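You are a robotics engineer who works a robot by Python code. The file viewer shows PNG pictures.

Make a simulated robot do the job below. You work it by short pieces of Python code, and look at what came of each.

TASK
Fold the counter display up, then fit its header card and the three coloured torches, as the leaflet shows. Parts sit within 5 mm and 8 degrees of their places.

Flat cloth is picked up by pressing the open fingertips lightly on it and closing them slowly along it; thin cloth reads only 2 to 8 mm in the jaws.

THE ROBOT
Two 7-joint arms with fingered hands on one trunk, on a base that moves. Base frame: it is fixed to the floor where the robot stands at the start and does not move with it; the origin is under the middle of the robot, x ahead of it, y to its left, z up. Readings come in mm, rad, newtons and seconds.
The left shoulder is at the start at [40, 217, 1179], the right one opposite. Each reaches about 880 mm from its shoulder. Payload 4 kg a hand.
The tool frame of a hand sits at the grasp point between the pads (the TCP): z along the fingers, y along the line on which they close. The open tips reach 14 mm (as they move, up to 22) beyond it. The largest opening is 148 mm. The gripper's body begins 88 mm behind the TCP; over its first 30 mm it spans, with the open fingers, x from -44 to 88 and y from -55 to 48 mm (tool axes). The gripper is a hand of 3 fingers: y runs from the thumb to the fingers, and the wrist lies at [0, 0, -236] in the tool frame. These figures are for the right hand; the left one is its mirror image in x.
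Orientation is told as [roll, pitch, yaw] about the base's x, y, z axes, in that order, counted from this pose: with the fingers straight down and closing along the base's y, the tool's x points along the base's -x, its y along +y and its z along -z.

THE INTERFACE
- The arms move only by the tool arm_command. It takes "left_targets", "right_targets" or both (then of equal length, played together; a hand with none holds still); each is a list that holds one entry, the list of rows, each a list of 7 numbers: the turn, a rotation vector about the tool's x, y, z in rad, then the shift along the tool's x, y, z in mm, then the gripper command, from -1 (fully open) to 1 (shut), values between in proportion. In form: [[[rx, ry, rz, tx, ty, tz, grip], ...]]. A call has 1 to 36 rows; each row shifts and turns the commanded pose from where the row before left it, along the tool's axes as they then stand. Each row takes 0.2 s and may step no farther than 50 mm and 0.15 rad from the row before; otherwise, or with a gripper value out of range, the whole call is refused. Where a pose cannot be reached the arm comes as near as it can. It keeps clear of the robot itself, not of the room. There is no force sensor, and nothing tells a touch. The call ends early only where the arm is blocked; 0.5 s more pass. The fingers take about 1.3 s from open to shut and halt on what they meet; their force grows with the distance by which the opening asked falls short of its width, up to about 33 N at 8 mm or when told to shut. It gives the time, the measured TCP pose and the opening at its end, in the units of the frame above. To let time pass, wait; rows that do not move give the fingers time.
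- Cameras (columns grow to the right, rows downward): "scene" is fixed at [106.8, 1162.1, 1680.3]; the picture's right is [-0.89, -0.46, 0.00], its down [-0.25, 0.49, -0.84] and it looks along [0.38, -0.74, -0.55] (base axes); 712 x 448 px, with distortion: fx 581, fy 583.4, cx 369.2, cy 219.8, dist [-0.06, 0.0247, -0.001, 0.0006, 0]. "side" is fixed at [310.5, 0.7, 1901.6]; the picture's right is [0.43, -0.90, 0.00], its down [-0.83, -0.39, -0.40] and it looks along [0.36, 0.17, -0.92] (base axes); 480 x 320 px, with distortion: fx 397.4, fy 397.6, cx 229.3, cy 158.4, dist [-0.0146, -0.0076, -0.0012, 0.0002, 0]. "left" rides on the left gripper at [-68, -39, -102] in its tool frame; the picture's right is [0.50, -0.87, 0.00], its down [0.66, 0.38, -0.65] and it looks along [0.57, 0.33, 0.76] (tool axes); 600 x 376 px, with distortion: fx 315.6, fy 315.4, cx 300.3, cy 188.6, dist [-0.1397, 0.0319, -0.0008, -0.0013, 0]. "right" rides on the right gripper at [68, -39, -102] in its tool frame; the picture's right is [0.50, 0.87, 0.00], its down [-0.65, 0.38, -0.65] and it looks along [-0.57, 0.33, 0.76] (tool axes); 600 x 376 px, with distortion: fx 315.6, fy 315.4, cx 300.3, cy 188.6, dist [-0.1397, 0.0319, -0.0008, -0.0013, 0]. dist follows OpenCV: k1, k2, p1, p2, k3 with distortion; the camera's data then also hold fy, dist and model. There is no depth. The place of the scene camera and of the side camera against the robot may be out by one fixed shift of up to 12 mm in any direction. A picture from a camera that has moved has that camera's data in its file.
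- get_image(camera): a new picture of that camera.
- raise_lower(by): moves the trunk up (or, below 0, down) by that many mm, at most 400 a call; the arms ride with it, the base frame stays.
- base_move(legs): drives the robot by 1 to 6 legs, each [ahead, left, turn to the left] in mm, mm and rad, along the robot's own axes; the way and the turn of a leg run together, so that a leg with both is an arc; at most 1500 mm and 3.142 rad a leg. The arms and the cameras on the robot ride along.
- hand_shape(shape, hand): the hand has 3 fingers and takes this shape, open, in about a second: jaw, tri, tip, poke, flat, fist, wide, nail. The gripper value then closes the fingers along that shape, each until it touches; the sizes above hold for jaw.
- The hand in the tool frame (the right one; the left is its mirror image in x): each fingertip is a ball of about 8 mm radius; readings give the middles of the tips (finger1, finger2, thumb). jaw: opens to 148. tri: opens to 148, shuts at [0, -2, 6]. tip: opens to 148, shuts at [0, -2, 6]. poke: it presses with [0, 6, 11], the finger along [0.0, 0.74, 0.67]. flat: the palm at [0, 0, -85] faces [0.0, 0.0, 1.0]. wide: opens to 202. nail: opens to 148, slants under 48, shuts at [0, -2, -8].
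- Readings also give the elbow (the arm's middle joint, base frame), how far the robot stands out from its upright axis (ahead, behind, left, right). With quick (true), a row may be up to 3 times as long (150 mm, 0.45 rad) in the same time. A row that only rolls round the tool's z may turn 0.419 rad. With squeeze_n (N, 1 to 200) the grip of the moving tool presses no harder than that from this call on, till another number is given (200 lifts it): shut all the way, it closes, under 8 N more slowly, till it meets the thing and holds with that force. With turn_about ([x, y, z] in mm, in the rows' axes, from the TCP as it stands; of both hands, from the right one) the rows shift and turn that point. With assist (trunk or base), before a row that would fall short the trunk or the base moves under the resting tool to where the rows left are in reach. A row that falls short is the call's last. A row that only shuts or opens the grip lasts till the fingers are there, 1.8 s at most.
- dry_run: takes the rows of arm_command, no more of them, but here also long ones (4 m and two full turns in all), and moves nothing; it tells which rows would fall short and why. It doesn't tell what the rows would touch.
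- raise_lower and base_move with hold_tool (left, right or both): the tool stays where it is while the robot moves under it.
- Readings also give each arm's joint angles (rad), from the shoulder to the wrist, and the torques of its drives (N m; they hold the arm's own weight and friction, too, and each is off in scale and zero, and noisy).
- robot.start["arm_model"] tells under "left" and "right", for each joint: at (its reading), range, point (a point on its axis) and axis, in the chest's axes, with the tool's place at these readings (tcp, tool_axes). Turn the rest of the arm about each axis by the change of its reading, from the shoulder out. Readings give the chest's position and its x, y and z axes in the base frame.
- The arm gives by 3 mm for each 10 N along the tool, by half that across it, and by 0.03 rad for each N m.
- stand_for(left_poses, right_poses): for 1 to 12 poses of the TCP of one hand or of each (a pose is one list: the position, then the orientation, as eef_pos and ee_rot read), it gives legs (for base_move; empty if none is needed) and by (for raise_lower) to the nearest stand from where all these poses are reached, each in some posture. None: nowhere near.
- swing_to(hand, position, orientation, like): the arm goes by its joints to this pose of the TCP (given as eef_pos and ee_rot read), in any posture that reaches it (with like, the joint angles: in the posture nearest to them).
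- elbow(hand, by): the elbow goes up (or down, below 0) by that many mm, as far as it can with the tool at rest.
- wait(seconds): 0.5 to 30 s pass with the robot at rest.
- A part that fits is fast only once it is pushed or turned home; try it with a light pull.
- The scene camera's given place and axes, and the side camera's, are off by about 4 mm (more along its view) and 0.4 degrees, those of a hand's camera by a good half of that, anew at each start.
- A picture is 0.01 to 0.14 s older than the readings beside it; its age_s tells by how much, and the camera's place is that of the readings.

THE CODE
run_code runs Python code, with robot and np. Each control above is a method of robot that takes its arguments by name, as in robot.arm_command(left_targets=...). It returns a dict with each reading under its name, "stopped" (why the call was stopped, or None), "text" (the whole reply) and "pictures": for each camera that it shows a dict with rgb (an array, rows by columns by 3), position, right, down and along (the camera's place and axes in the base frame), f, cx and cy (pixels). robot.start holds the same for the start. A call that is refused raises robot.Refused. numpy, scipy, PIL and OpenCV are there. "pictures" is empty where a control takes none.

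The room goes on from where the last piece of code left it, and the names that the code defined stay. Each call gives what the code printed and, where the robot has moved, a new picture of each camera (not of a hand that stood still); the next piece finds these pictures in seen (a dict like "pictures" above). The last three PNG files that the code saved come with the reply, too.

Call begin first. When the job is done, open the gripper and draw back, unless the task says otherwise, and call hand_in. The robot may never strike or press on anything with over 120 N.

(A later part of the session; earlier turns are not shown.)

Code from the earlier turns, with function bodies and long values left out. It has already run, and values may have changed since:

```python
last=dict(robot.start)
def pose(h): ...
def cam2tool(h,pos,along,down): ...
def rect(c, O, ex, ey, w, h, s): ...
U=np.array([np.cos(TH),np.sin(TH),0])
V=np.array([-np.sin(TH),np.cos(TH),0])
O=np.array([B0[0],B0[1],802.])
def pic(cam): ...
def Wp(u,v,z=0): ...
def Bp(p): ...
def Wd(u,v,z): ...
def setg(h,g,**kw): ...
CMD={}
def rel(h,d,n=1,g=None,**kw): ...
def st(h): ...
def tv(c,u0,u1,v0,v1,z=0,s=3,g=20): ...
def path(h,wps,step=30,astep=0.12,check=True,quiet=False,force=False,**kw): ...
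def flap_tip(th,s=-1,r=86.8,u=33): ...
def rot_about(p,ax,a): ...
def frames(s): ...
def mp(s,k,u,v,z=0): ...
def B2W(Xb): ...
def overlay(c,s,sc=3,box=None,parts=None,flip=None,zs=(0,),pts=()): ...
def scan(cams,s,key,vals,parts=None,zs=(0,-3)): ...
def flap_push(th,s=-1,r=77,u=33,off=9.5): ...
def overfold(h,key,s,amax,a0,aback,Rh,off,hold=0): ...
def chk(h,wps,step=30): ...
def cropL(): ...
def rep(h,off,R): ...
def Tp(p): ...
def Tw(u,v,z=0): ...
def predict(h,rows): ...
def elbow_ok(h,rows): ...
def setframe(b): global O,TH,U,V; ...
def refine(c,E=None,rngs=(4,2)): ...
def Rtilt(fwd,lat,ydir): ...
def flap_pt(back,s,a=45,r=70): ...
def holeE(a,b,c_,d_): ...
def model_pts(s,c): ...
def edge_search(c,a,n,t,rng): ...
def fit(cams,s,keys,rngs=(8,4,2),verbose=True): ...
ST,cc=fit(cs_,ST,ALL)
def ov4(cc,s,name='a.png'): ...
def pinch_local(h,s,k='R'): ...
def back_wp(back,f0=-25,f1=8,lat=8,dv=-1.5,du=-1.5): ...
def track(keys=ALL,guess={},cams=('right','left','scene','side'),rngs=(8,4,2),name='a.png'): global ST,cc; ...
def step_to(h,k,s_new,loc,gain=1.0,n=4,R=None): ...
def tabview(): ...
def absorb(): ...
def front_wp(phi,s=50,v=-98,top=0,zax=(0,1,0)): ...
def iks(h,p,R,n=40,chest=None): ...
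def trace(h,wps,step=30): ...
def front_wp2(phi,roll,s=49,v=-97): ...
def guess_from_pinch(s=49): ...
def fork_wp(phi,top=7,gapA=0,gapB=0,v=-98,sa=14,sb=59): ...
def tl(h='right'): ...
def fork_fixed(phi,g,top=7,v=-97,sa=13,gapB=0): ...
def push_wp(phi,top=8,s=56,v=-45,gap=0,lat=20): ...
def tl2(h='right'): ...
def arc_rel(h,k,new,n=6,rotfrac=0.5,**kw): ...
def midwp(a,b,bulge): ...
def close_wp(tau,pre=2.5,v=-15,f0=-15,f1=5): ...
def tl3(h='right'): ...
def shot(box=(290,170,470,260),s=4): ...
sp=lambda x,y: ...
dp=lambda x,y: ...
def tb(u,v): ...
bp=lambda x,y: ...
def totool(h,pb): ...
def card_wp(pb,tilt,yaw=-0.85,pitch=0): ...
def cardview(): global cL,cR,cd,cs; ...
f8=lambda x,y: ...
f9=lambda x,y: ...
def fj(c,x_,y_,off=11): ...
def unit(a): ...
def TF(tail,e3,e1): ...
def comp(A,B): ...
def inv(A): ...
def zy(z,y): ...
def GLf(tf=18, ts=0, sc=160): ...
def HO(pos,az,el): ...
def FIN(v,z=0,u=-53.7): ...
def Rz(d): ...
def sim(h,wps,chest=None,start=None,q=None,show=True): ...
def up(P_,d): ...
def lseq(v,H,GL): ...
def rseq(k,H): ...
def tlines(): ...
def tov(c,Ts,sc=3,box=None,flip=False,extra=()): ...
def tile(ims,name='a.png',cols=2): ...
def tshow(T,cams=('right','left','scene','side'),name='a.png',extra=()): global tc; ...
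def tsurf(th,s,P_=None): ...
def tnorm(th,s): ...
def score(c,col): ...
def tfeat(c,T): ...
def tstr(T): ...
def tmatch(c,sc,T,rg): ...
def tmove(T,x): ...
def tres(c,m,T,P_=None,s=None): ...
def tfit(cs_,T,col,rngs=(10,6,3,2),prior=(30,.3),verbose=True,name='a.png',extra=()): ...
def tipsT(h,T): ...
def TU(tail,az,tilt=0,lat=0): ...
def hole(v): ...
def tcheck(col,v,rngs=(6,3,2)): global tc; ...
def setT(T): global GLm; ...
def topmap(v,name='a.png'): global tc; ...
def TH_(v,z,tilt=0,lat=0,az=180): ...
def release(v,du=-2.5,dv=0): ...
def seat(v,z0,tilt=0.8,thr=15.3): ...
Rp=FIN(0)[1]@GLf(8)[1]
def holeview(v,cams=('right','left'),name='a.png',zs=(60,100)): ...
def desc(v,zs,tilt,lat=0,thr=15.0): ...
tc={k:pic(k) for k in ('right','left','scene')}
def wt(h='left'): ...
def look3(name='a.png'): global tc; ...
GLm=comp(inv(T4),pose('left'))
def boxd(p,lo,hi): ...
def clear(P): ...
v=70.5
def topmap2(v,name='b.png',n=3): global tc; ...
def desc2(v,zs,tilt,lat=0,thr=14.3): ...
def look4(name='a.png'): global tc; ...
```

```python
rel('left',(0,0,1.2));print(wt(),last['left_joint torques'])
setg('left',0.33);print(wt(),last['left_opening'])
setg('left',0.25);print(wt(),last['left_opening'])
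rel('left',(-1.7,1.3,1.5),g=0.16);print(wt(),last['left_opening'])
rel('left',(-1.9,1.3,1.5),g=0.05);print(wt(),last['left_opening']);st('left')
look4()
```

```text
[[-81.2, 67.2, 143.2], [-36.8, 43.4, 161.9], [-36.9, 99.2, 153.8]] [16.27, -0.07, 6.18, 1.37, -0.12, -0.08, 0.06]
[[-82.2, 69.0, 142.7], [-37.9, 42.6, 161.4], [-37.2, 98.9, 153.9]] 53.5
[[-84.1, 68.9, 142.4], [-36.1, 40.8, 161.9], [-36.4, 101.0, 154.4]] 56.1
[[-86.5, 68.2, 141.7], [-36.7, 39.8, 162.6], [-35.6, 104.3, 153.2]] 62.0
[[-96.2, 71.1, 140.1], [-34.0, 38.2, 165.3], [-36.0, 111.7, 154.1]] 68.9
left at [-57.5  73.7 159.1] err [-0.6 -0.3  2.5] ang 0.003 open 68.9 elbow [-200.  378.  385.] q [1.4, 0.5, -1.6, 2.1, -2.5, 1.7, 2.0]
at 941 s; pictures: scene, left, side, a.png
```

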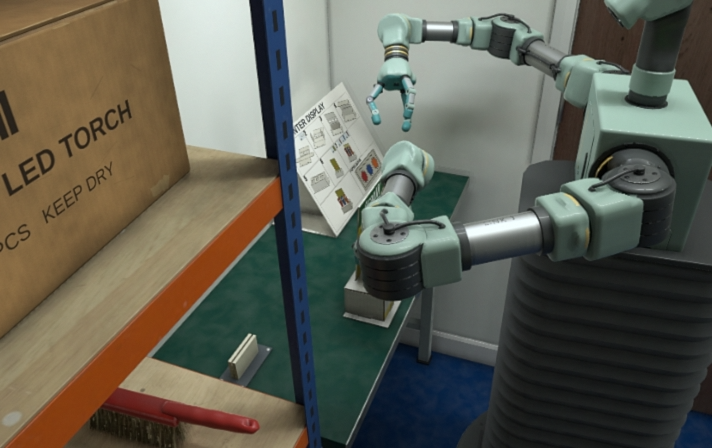

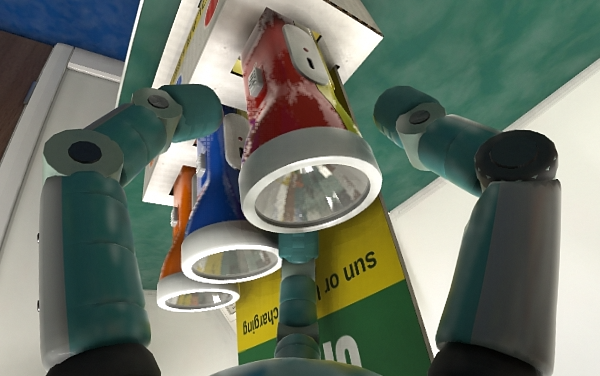

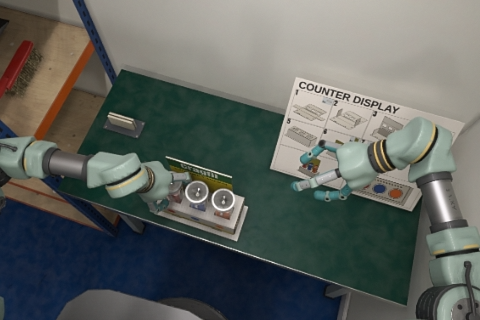

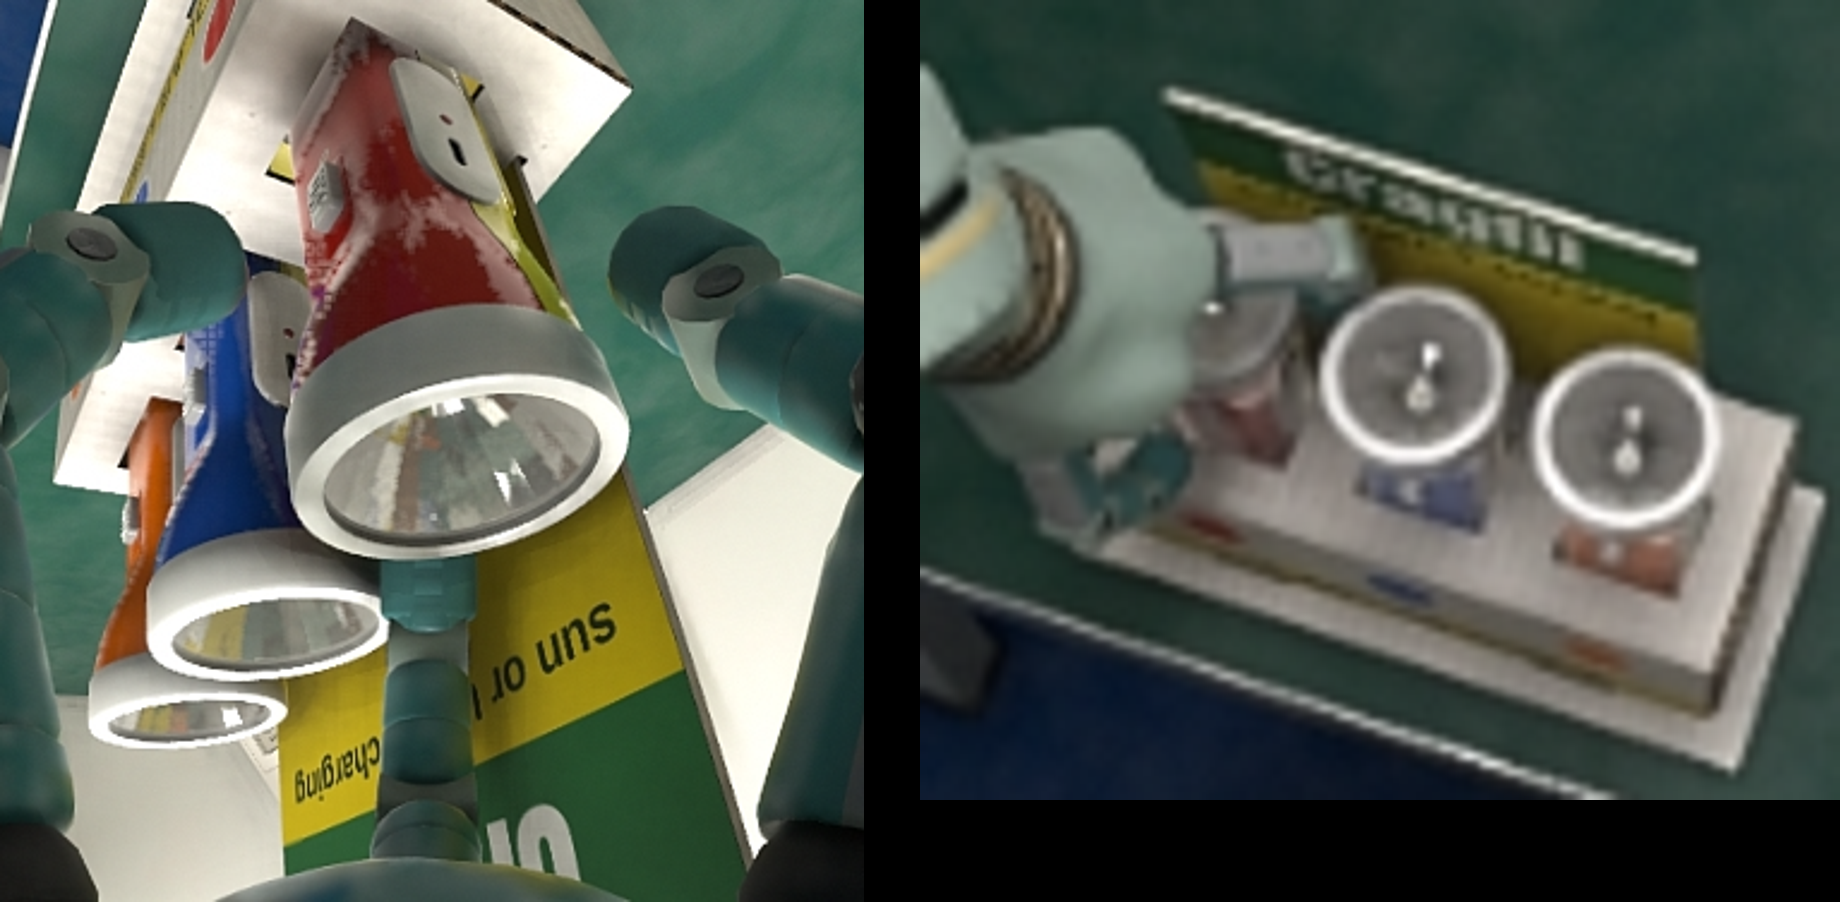

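```python
rel('left',(0,0,14),n=3);print(wt(),last['left_joint torques'])
look4()
```

```text
[[-98.6, 68.6, 154.3], [-36.3, 36.7, 179.5], [-38.3, 110.1, 168.3]] [16.18, 0.1, 6.48, 1.12, -0.13, -0.15, 0.02]
at 942 s; pictures: scene, left, side, a.png
```

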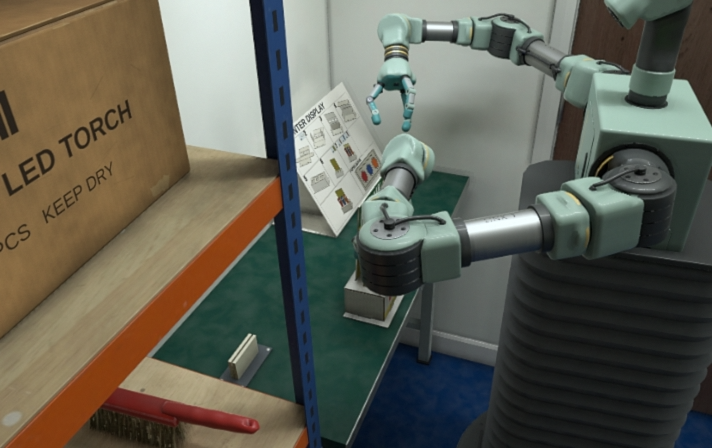

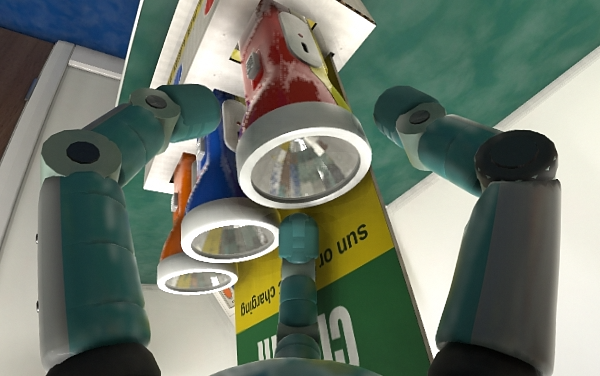

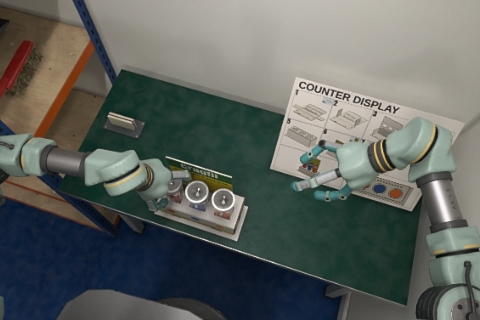

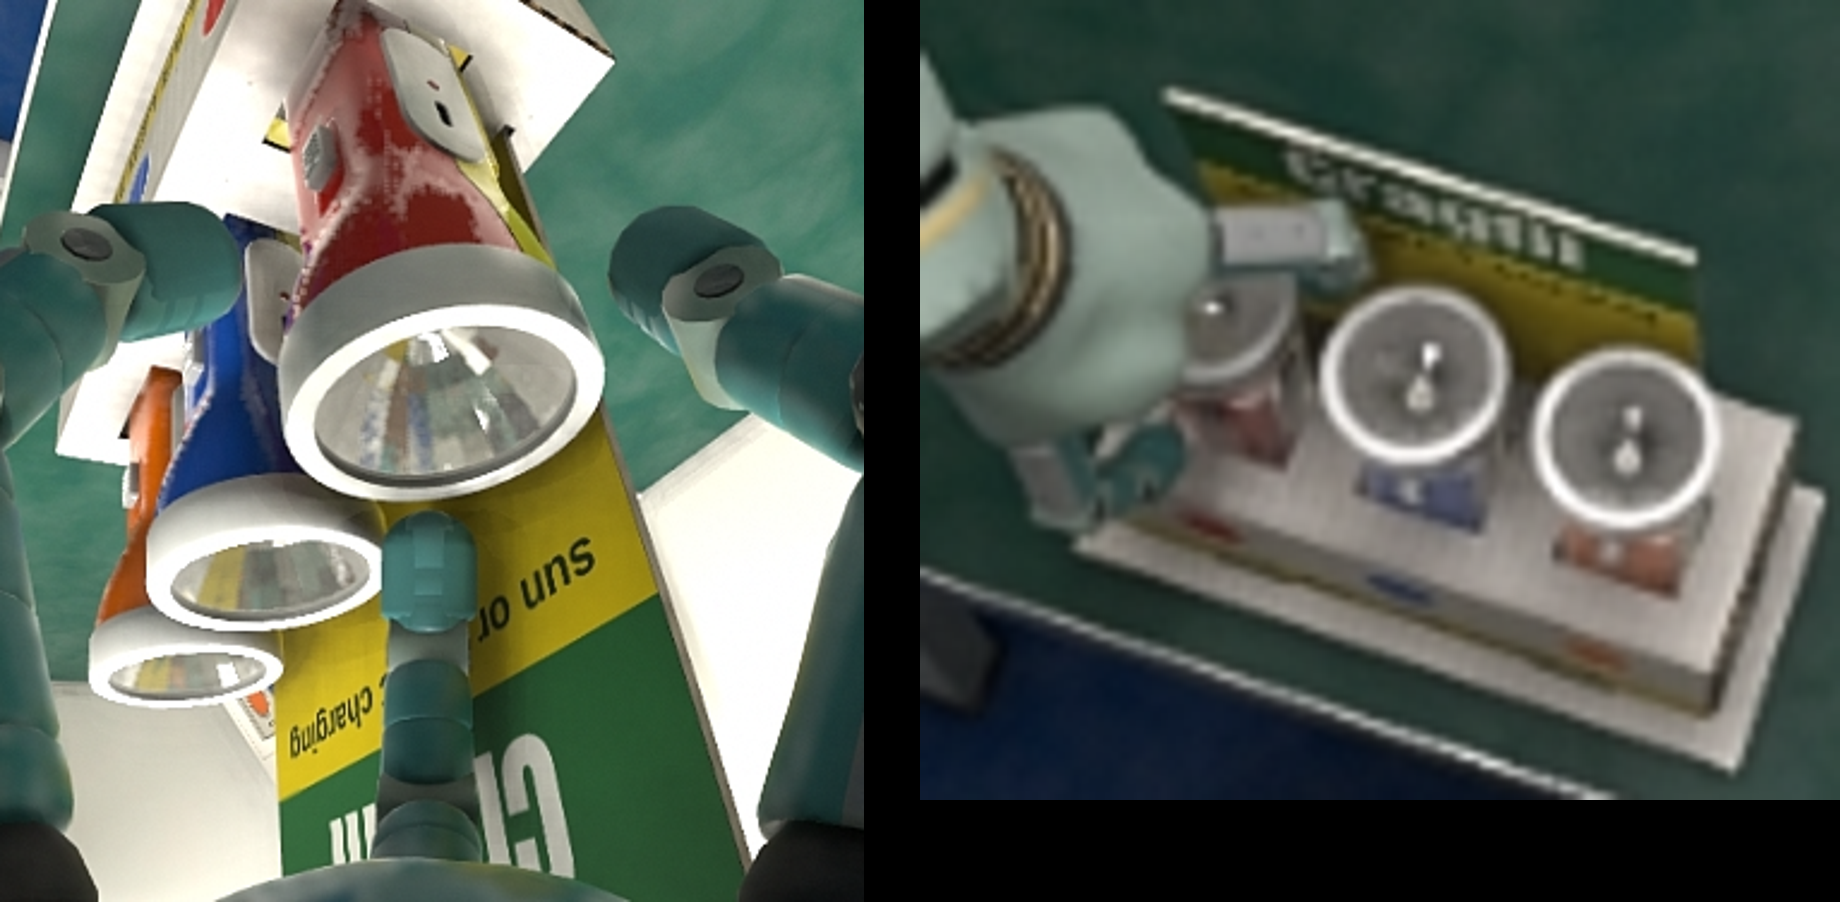

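```python
rel('left',(-4,0,28),n=4);rel('left',(-30,0,28),n=4)
path('left',[(Wp(-130,30,290),None,-0.3),(Wp(-170,10,280),Rp,-0.6),(Wp(-175,10,200),Rp,-1)],step=15)
cp=Wp(-30,-325,228);PV=cam2tool('right',cp,Wp(-56,-70,90)-cp,Wd(0,0,1))
path('right',[(Wp(0,-210,230),None,-0.25),(*PV,-0.6)],step=20,astep=0.1)
track(['du','dv','yaw'],rngs=(4,3,2),name='b.png')
CC=list(cc.values()) if isinstance(cc,dict) else cc
for col,v_ in (('red',70.5),('blue',0),('orange',-70.5)):
    print(col,end=' ');T=tfit(CC,FIN(v_),col,rngs=(5,3,2),prior=(6,.1),name='a.png' if col=='red' else None)
```

```text
left at [-174.    11.9  201.8] err [1.  1.9 1.8] ang 0.003 open 148.1 elbow [-160.  288.  438.] q [1.6, 0.3, -1.6, 2.2, -2.3, 2.0, 2.3]
right at [ -40.  -215.1  161.9] err [ 1.7 -0.6  1. ] ang 0.008 open 118.0 elbow [-219. -504.  445.] q [1.6, 1.0, -1.8, 1.8, -1.7, 1.3, 0.9]
{'du': -0.1, 'dv': 0.6, 'yaw': 0.1}
{'right': ['base:50/51', 'top:20/33', 'R:38/41'], 'left': ['base:64/64', 'top:85/99', 'front:12/13'], 'scene': ['base:104/104', 'top:90/101', 'front:20/22', 'L:10/10'], 'side': ['base:59/65', 'top:91/109', 'front:0/2']}
red n [30, 35, 59, 31] med res 0.36 tail [-51.2  73.2   0.2] head [-52.3  70.4 172.7] e1 [-1.   -0.05 -0.01]
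blue n [19, 65, 27, 31] med res 0.50 tail [-51.   -2.2  -0.9] head [-54.7  -0.9 171.5] e1 [-0.97 -0.24 -0.02]
orange n [57, 59, 13, 24] med res 0.37 tail [-53.5 -68.6  -0.2] head [-53.7 -69.3 172.3] e1 [-1.   -0.01 -0.  ]
at 951 s; pictures: scene, right, left, side, b.png, a.png
```

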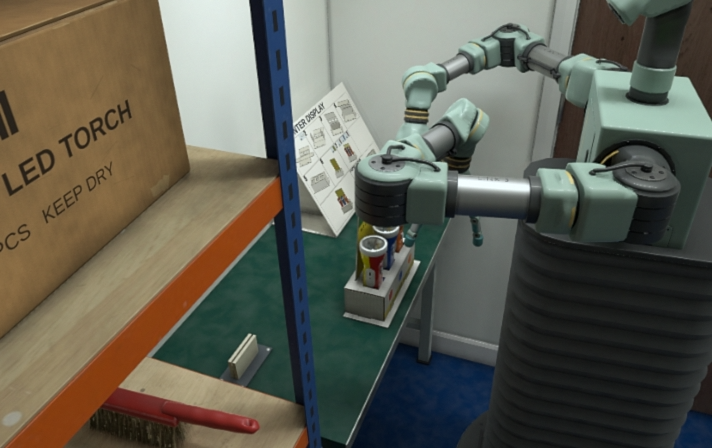

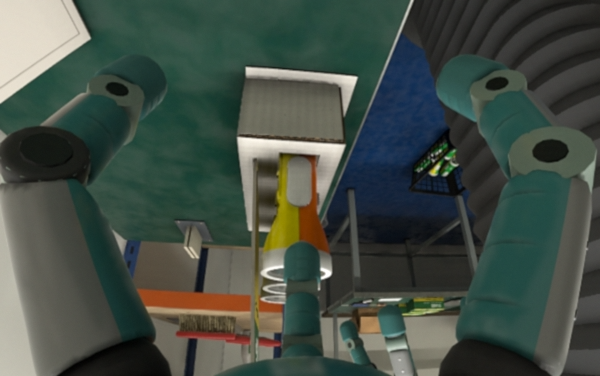

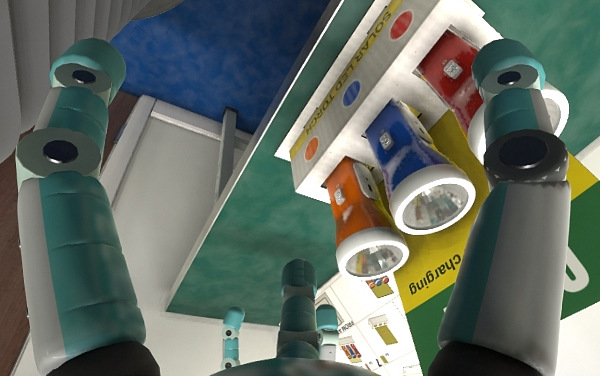

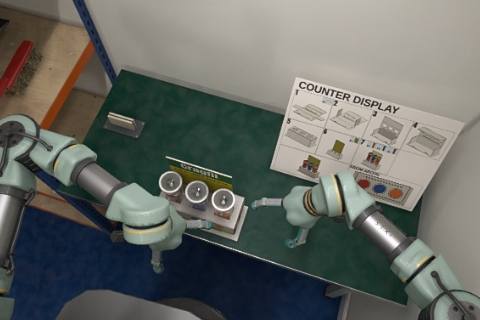

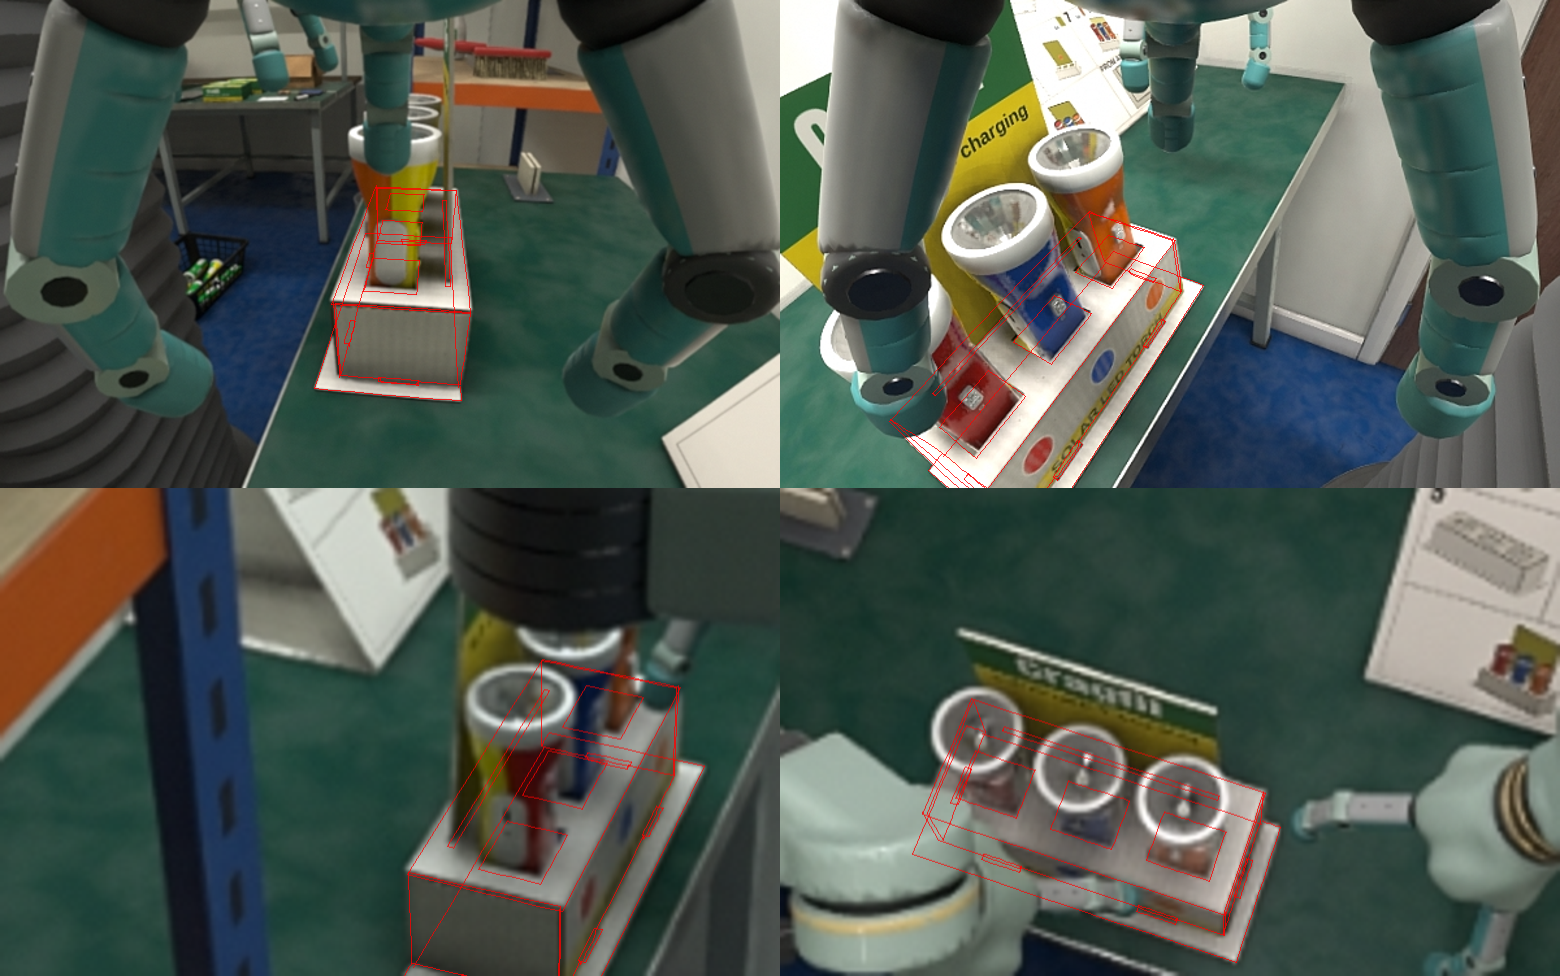

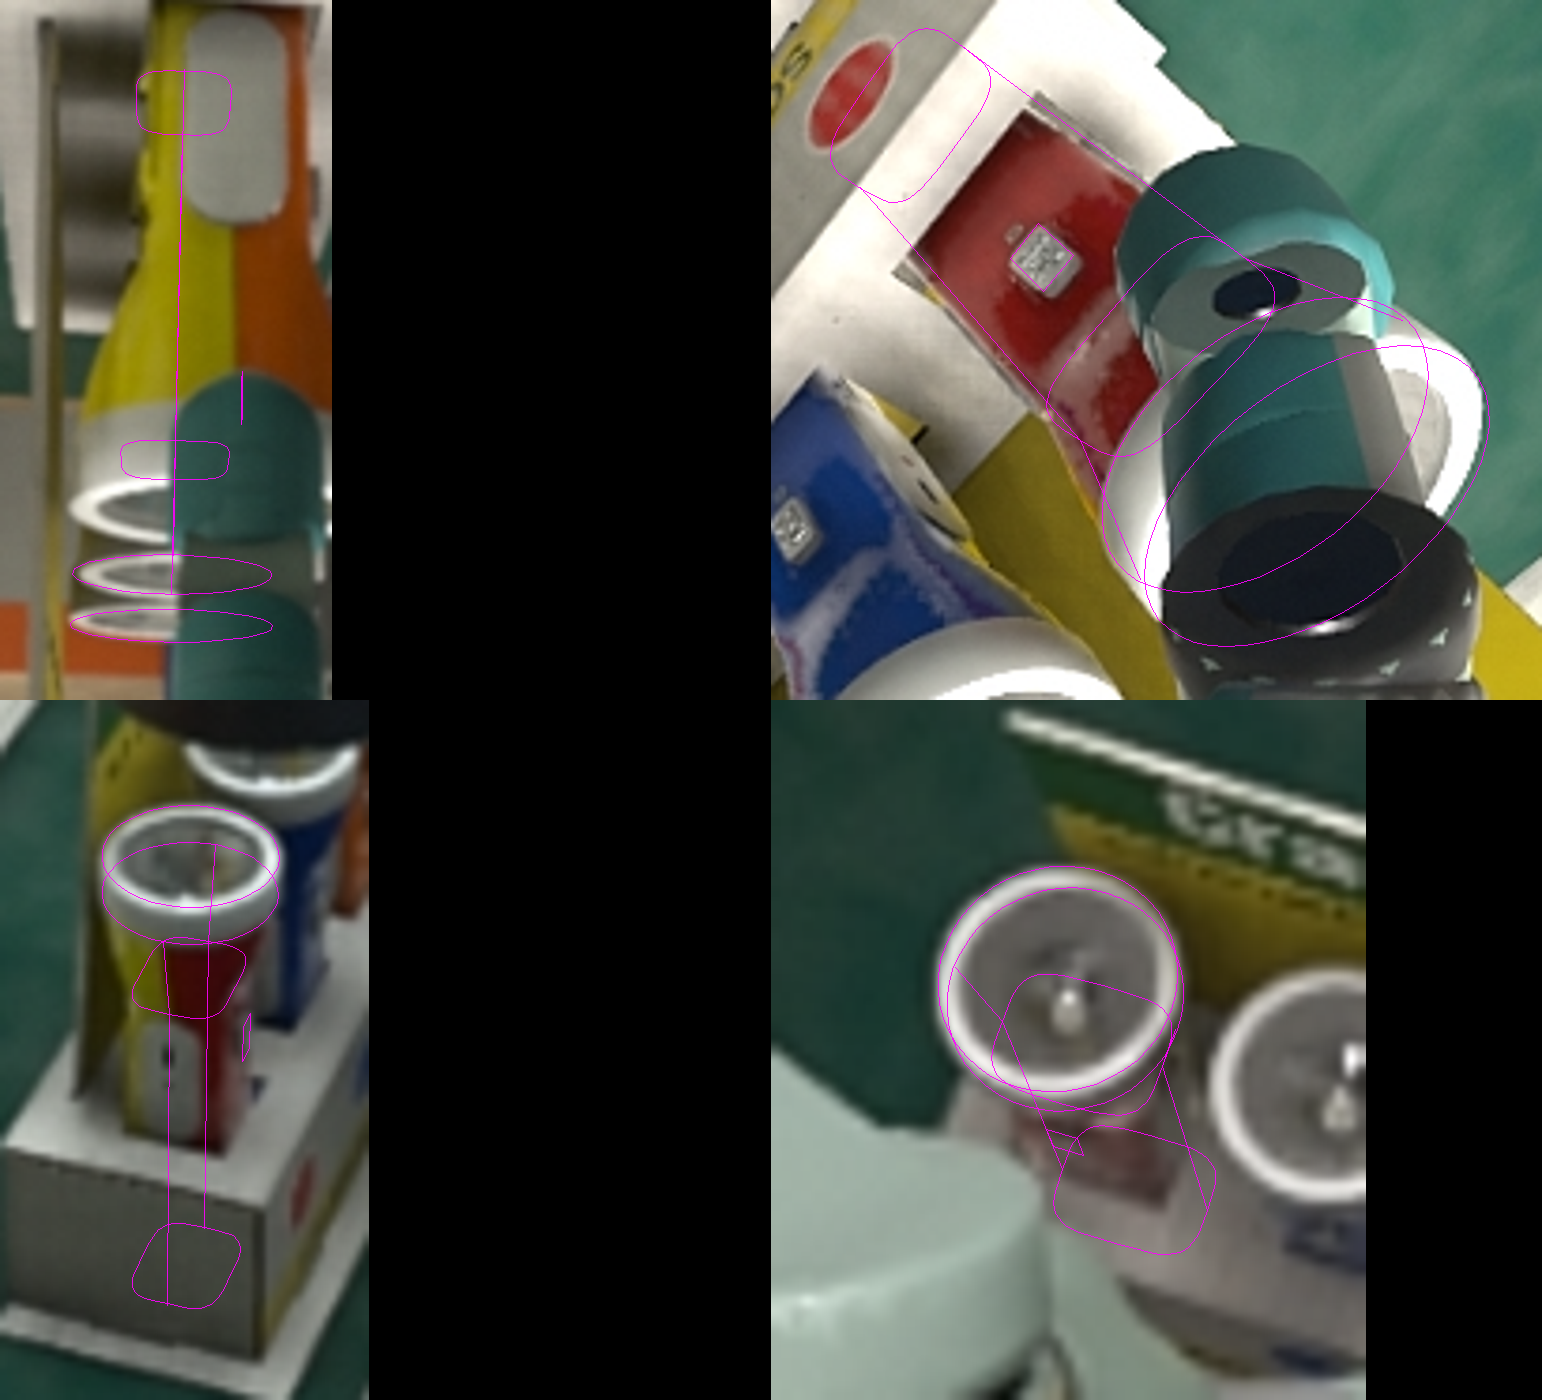

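```python
cs={k:pic(k) for k in ('left','scene','side')}
T=tfit([cs['left'],cs['side']],FIN(0),'blue',rngs=(4,3,2),prior=(6,.1),name=None)
im1=tv(cs['left'],-25,-100,110,-110,z=69.3,s=7,g=10)
im2=tov(cs['left'],[T,FIN(0)],3.2,(330,70,500,250))
im3=tov(cs['side'],[],4,(265,70,470,215))
tile([im1],'a.png',cols=1);tile([im2,im3],'b.png',cols=2)
```

```text
n [55, 31] med res 0.20 tail [-55.9   1.3   0.2] head [-53.9   0.6 172.7] e1 [-0.94  0.35  0.01]
at 951 s; pictures: a.png, b.png
```

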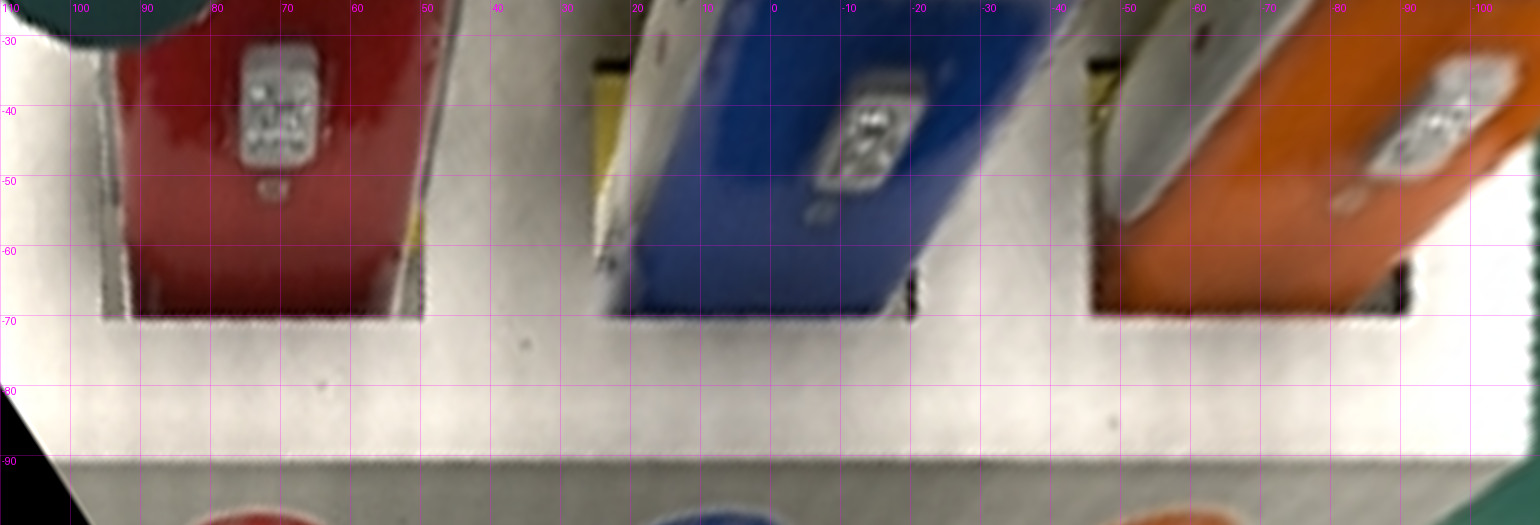

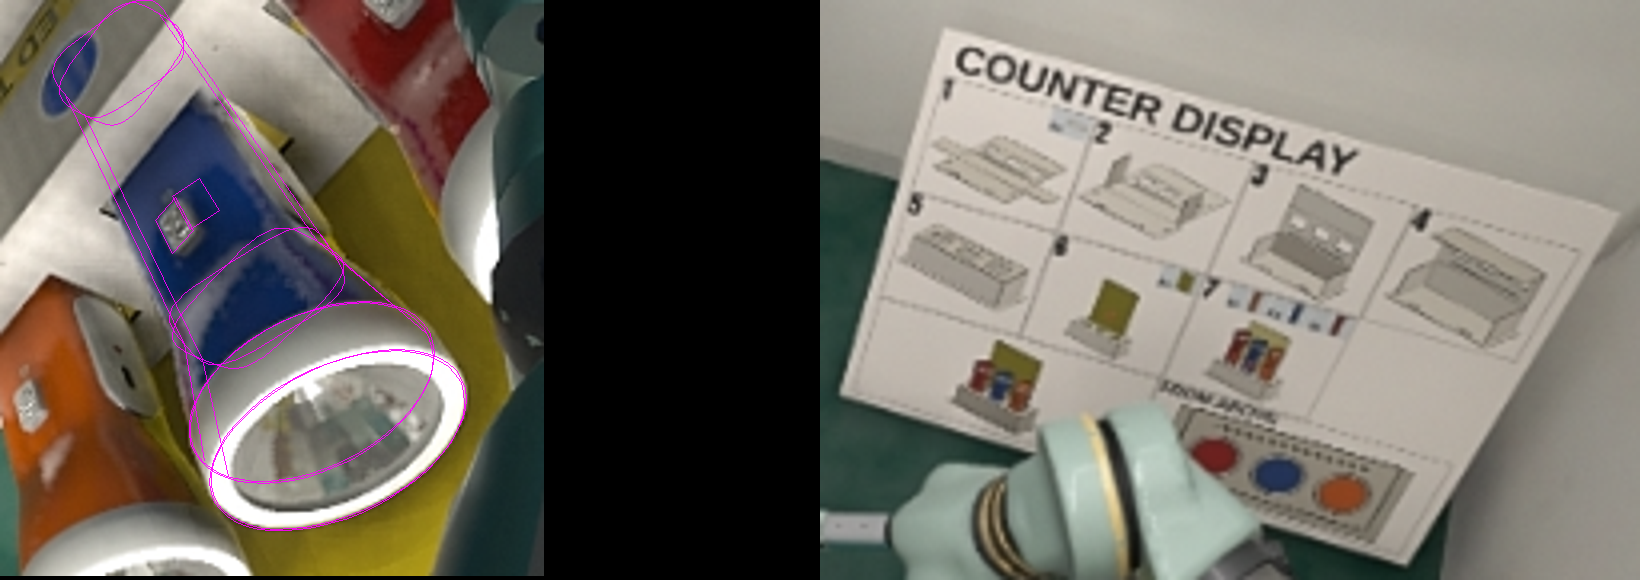

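```python
path('left',[(Wp(-185,10,120),Rp,-1)],step=15)
cs={k:pic(k) for k in ('left','right','scene','side')}
f1=rect(cs['left'],Wp(-92,125,80),-V,-Wd(0,0,1),250,95,5)
f2=tv(cs['left'],-80,-112,125,-125,z=0,s=5,g=0)
tile([f1,f2],'a.png',cols=1)
r1=rect(cs['right'],Wp(-115,-110.7,80),U,-Wd(0,0,1),130,100,5)
r2=rect(cs['right'],Wp(-100,-80,290),U,-Wd(0,0,1),120,230,3);r2=np.ascontiguousarray(r2)
l1=rect(cs['scene'],Wp(15,110.7,80),-U,-Wd(0,0,1),130,100,5)
tile([r1,r2,l1],'b.png',cols=3)
```

```text
left at [-185.2   13.   121.9] err [-0.2  3.   1.9] ang 0.003 open 148.1 elbow [-162.  286.  381.] q [1.4, 0.3, -1.7, 2.2, -2.5, 1.9, 2.3]
at 953 s; pictures: scene, left, side, a.png, b.png
```

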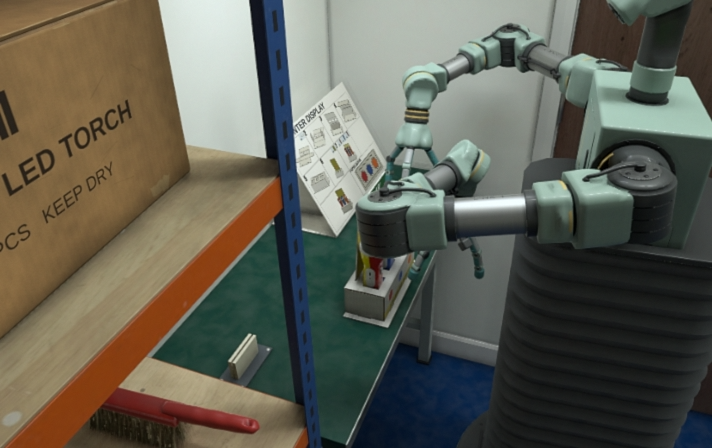

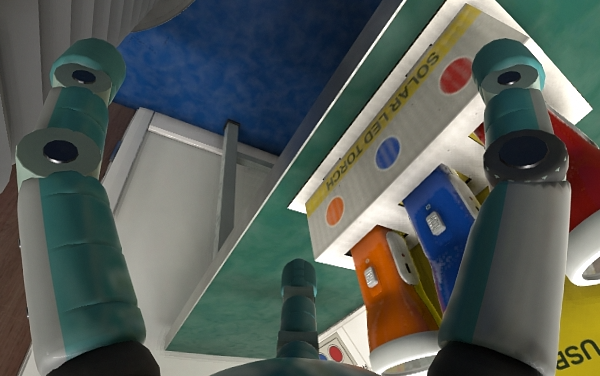

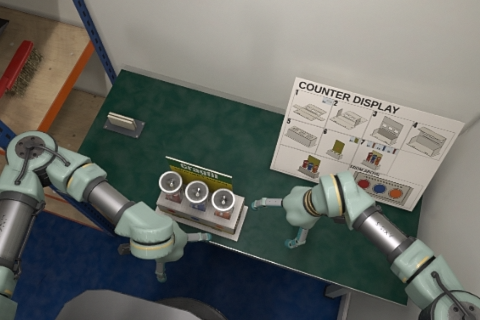

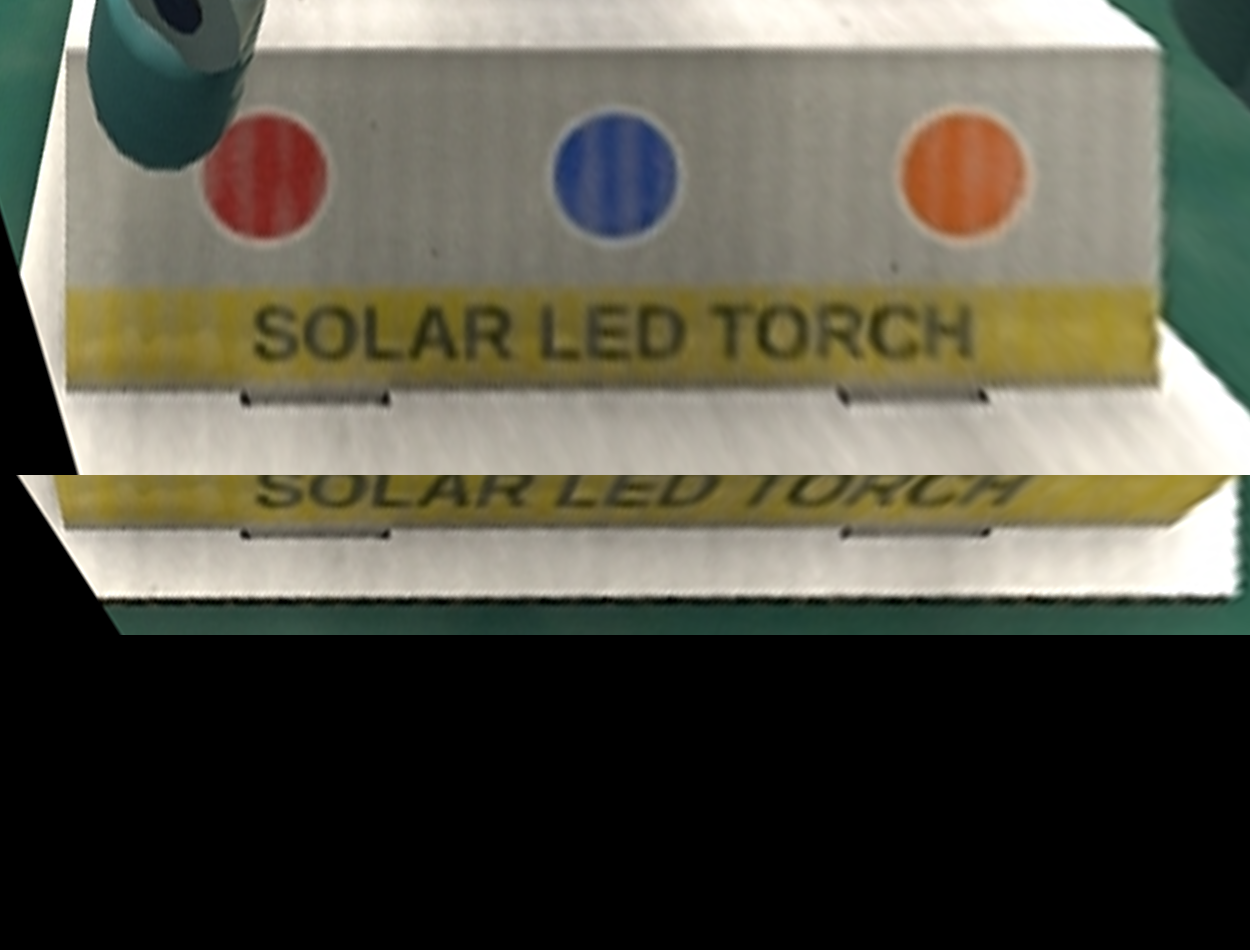

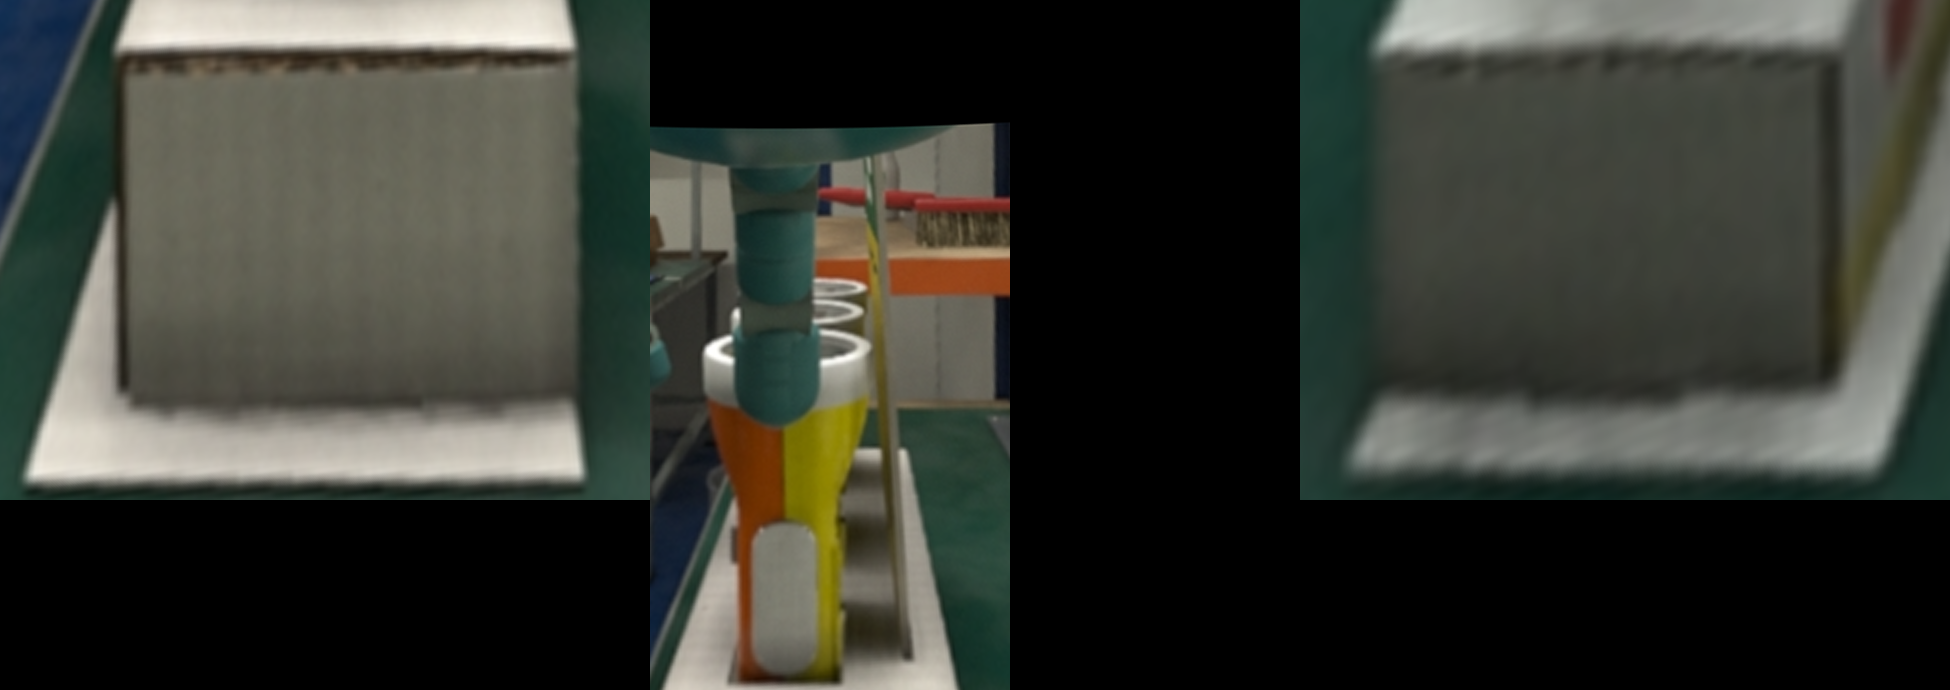

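```python
path('left',[(Wp(-175,10,220),Rp,-1),(Wp(-165,-10,310),Rp,-1)],step=15)
cs={k:pic(k) for k in ('left','right','scene','side')}
def cardl(u0,tilt,z0=0,z1=260,hv=80):
    t=np.tan(np.radians(tilt));P=lambda v_,z:Wp(u0-(z-69)*t,v_,z)
    cs_=[(hv,69),(hv,z1),(-hv,z1),(-hv,69),(hv,69)]
    return np.vstack([np.linspace(P(*a),P(*b),8) for a,b in zip(cs_[:-1],cs_[1:])])
ims=[tv(cs['side'],10,-50,110,-110,z=260,s=6,g=10),tv(cs['left'],10,-50,110,-110,z=260,s=6,g=10),tv(cs['scene'],10,-50,110,-110,z=260,s=6,g=10)]
tile(ims,'a.png',cols=1)
tile([tov(cs['right'],[],3.6,(215,140,300,376),extra=[cardl(-14.5,0)]),tov(cs['right'],[],3.6,(215,140,300,376)),tov(cs['left'],[],2,(250,0,600,376),extra=[cardl(-14.5,0)])],'b.png',cols=3)
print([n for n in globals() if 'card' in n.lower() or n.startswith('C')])
```

```text
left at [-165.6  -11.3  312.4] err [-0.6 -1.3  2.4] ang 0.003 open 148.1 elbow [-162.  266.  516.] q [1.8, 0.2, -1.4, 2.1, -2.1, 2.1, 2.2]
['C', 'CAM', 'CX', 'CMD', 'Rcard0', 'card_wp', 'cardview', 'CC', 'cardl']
at 956 s; pictures: scene, left, side, a.png
```

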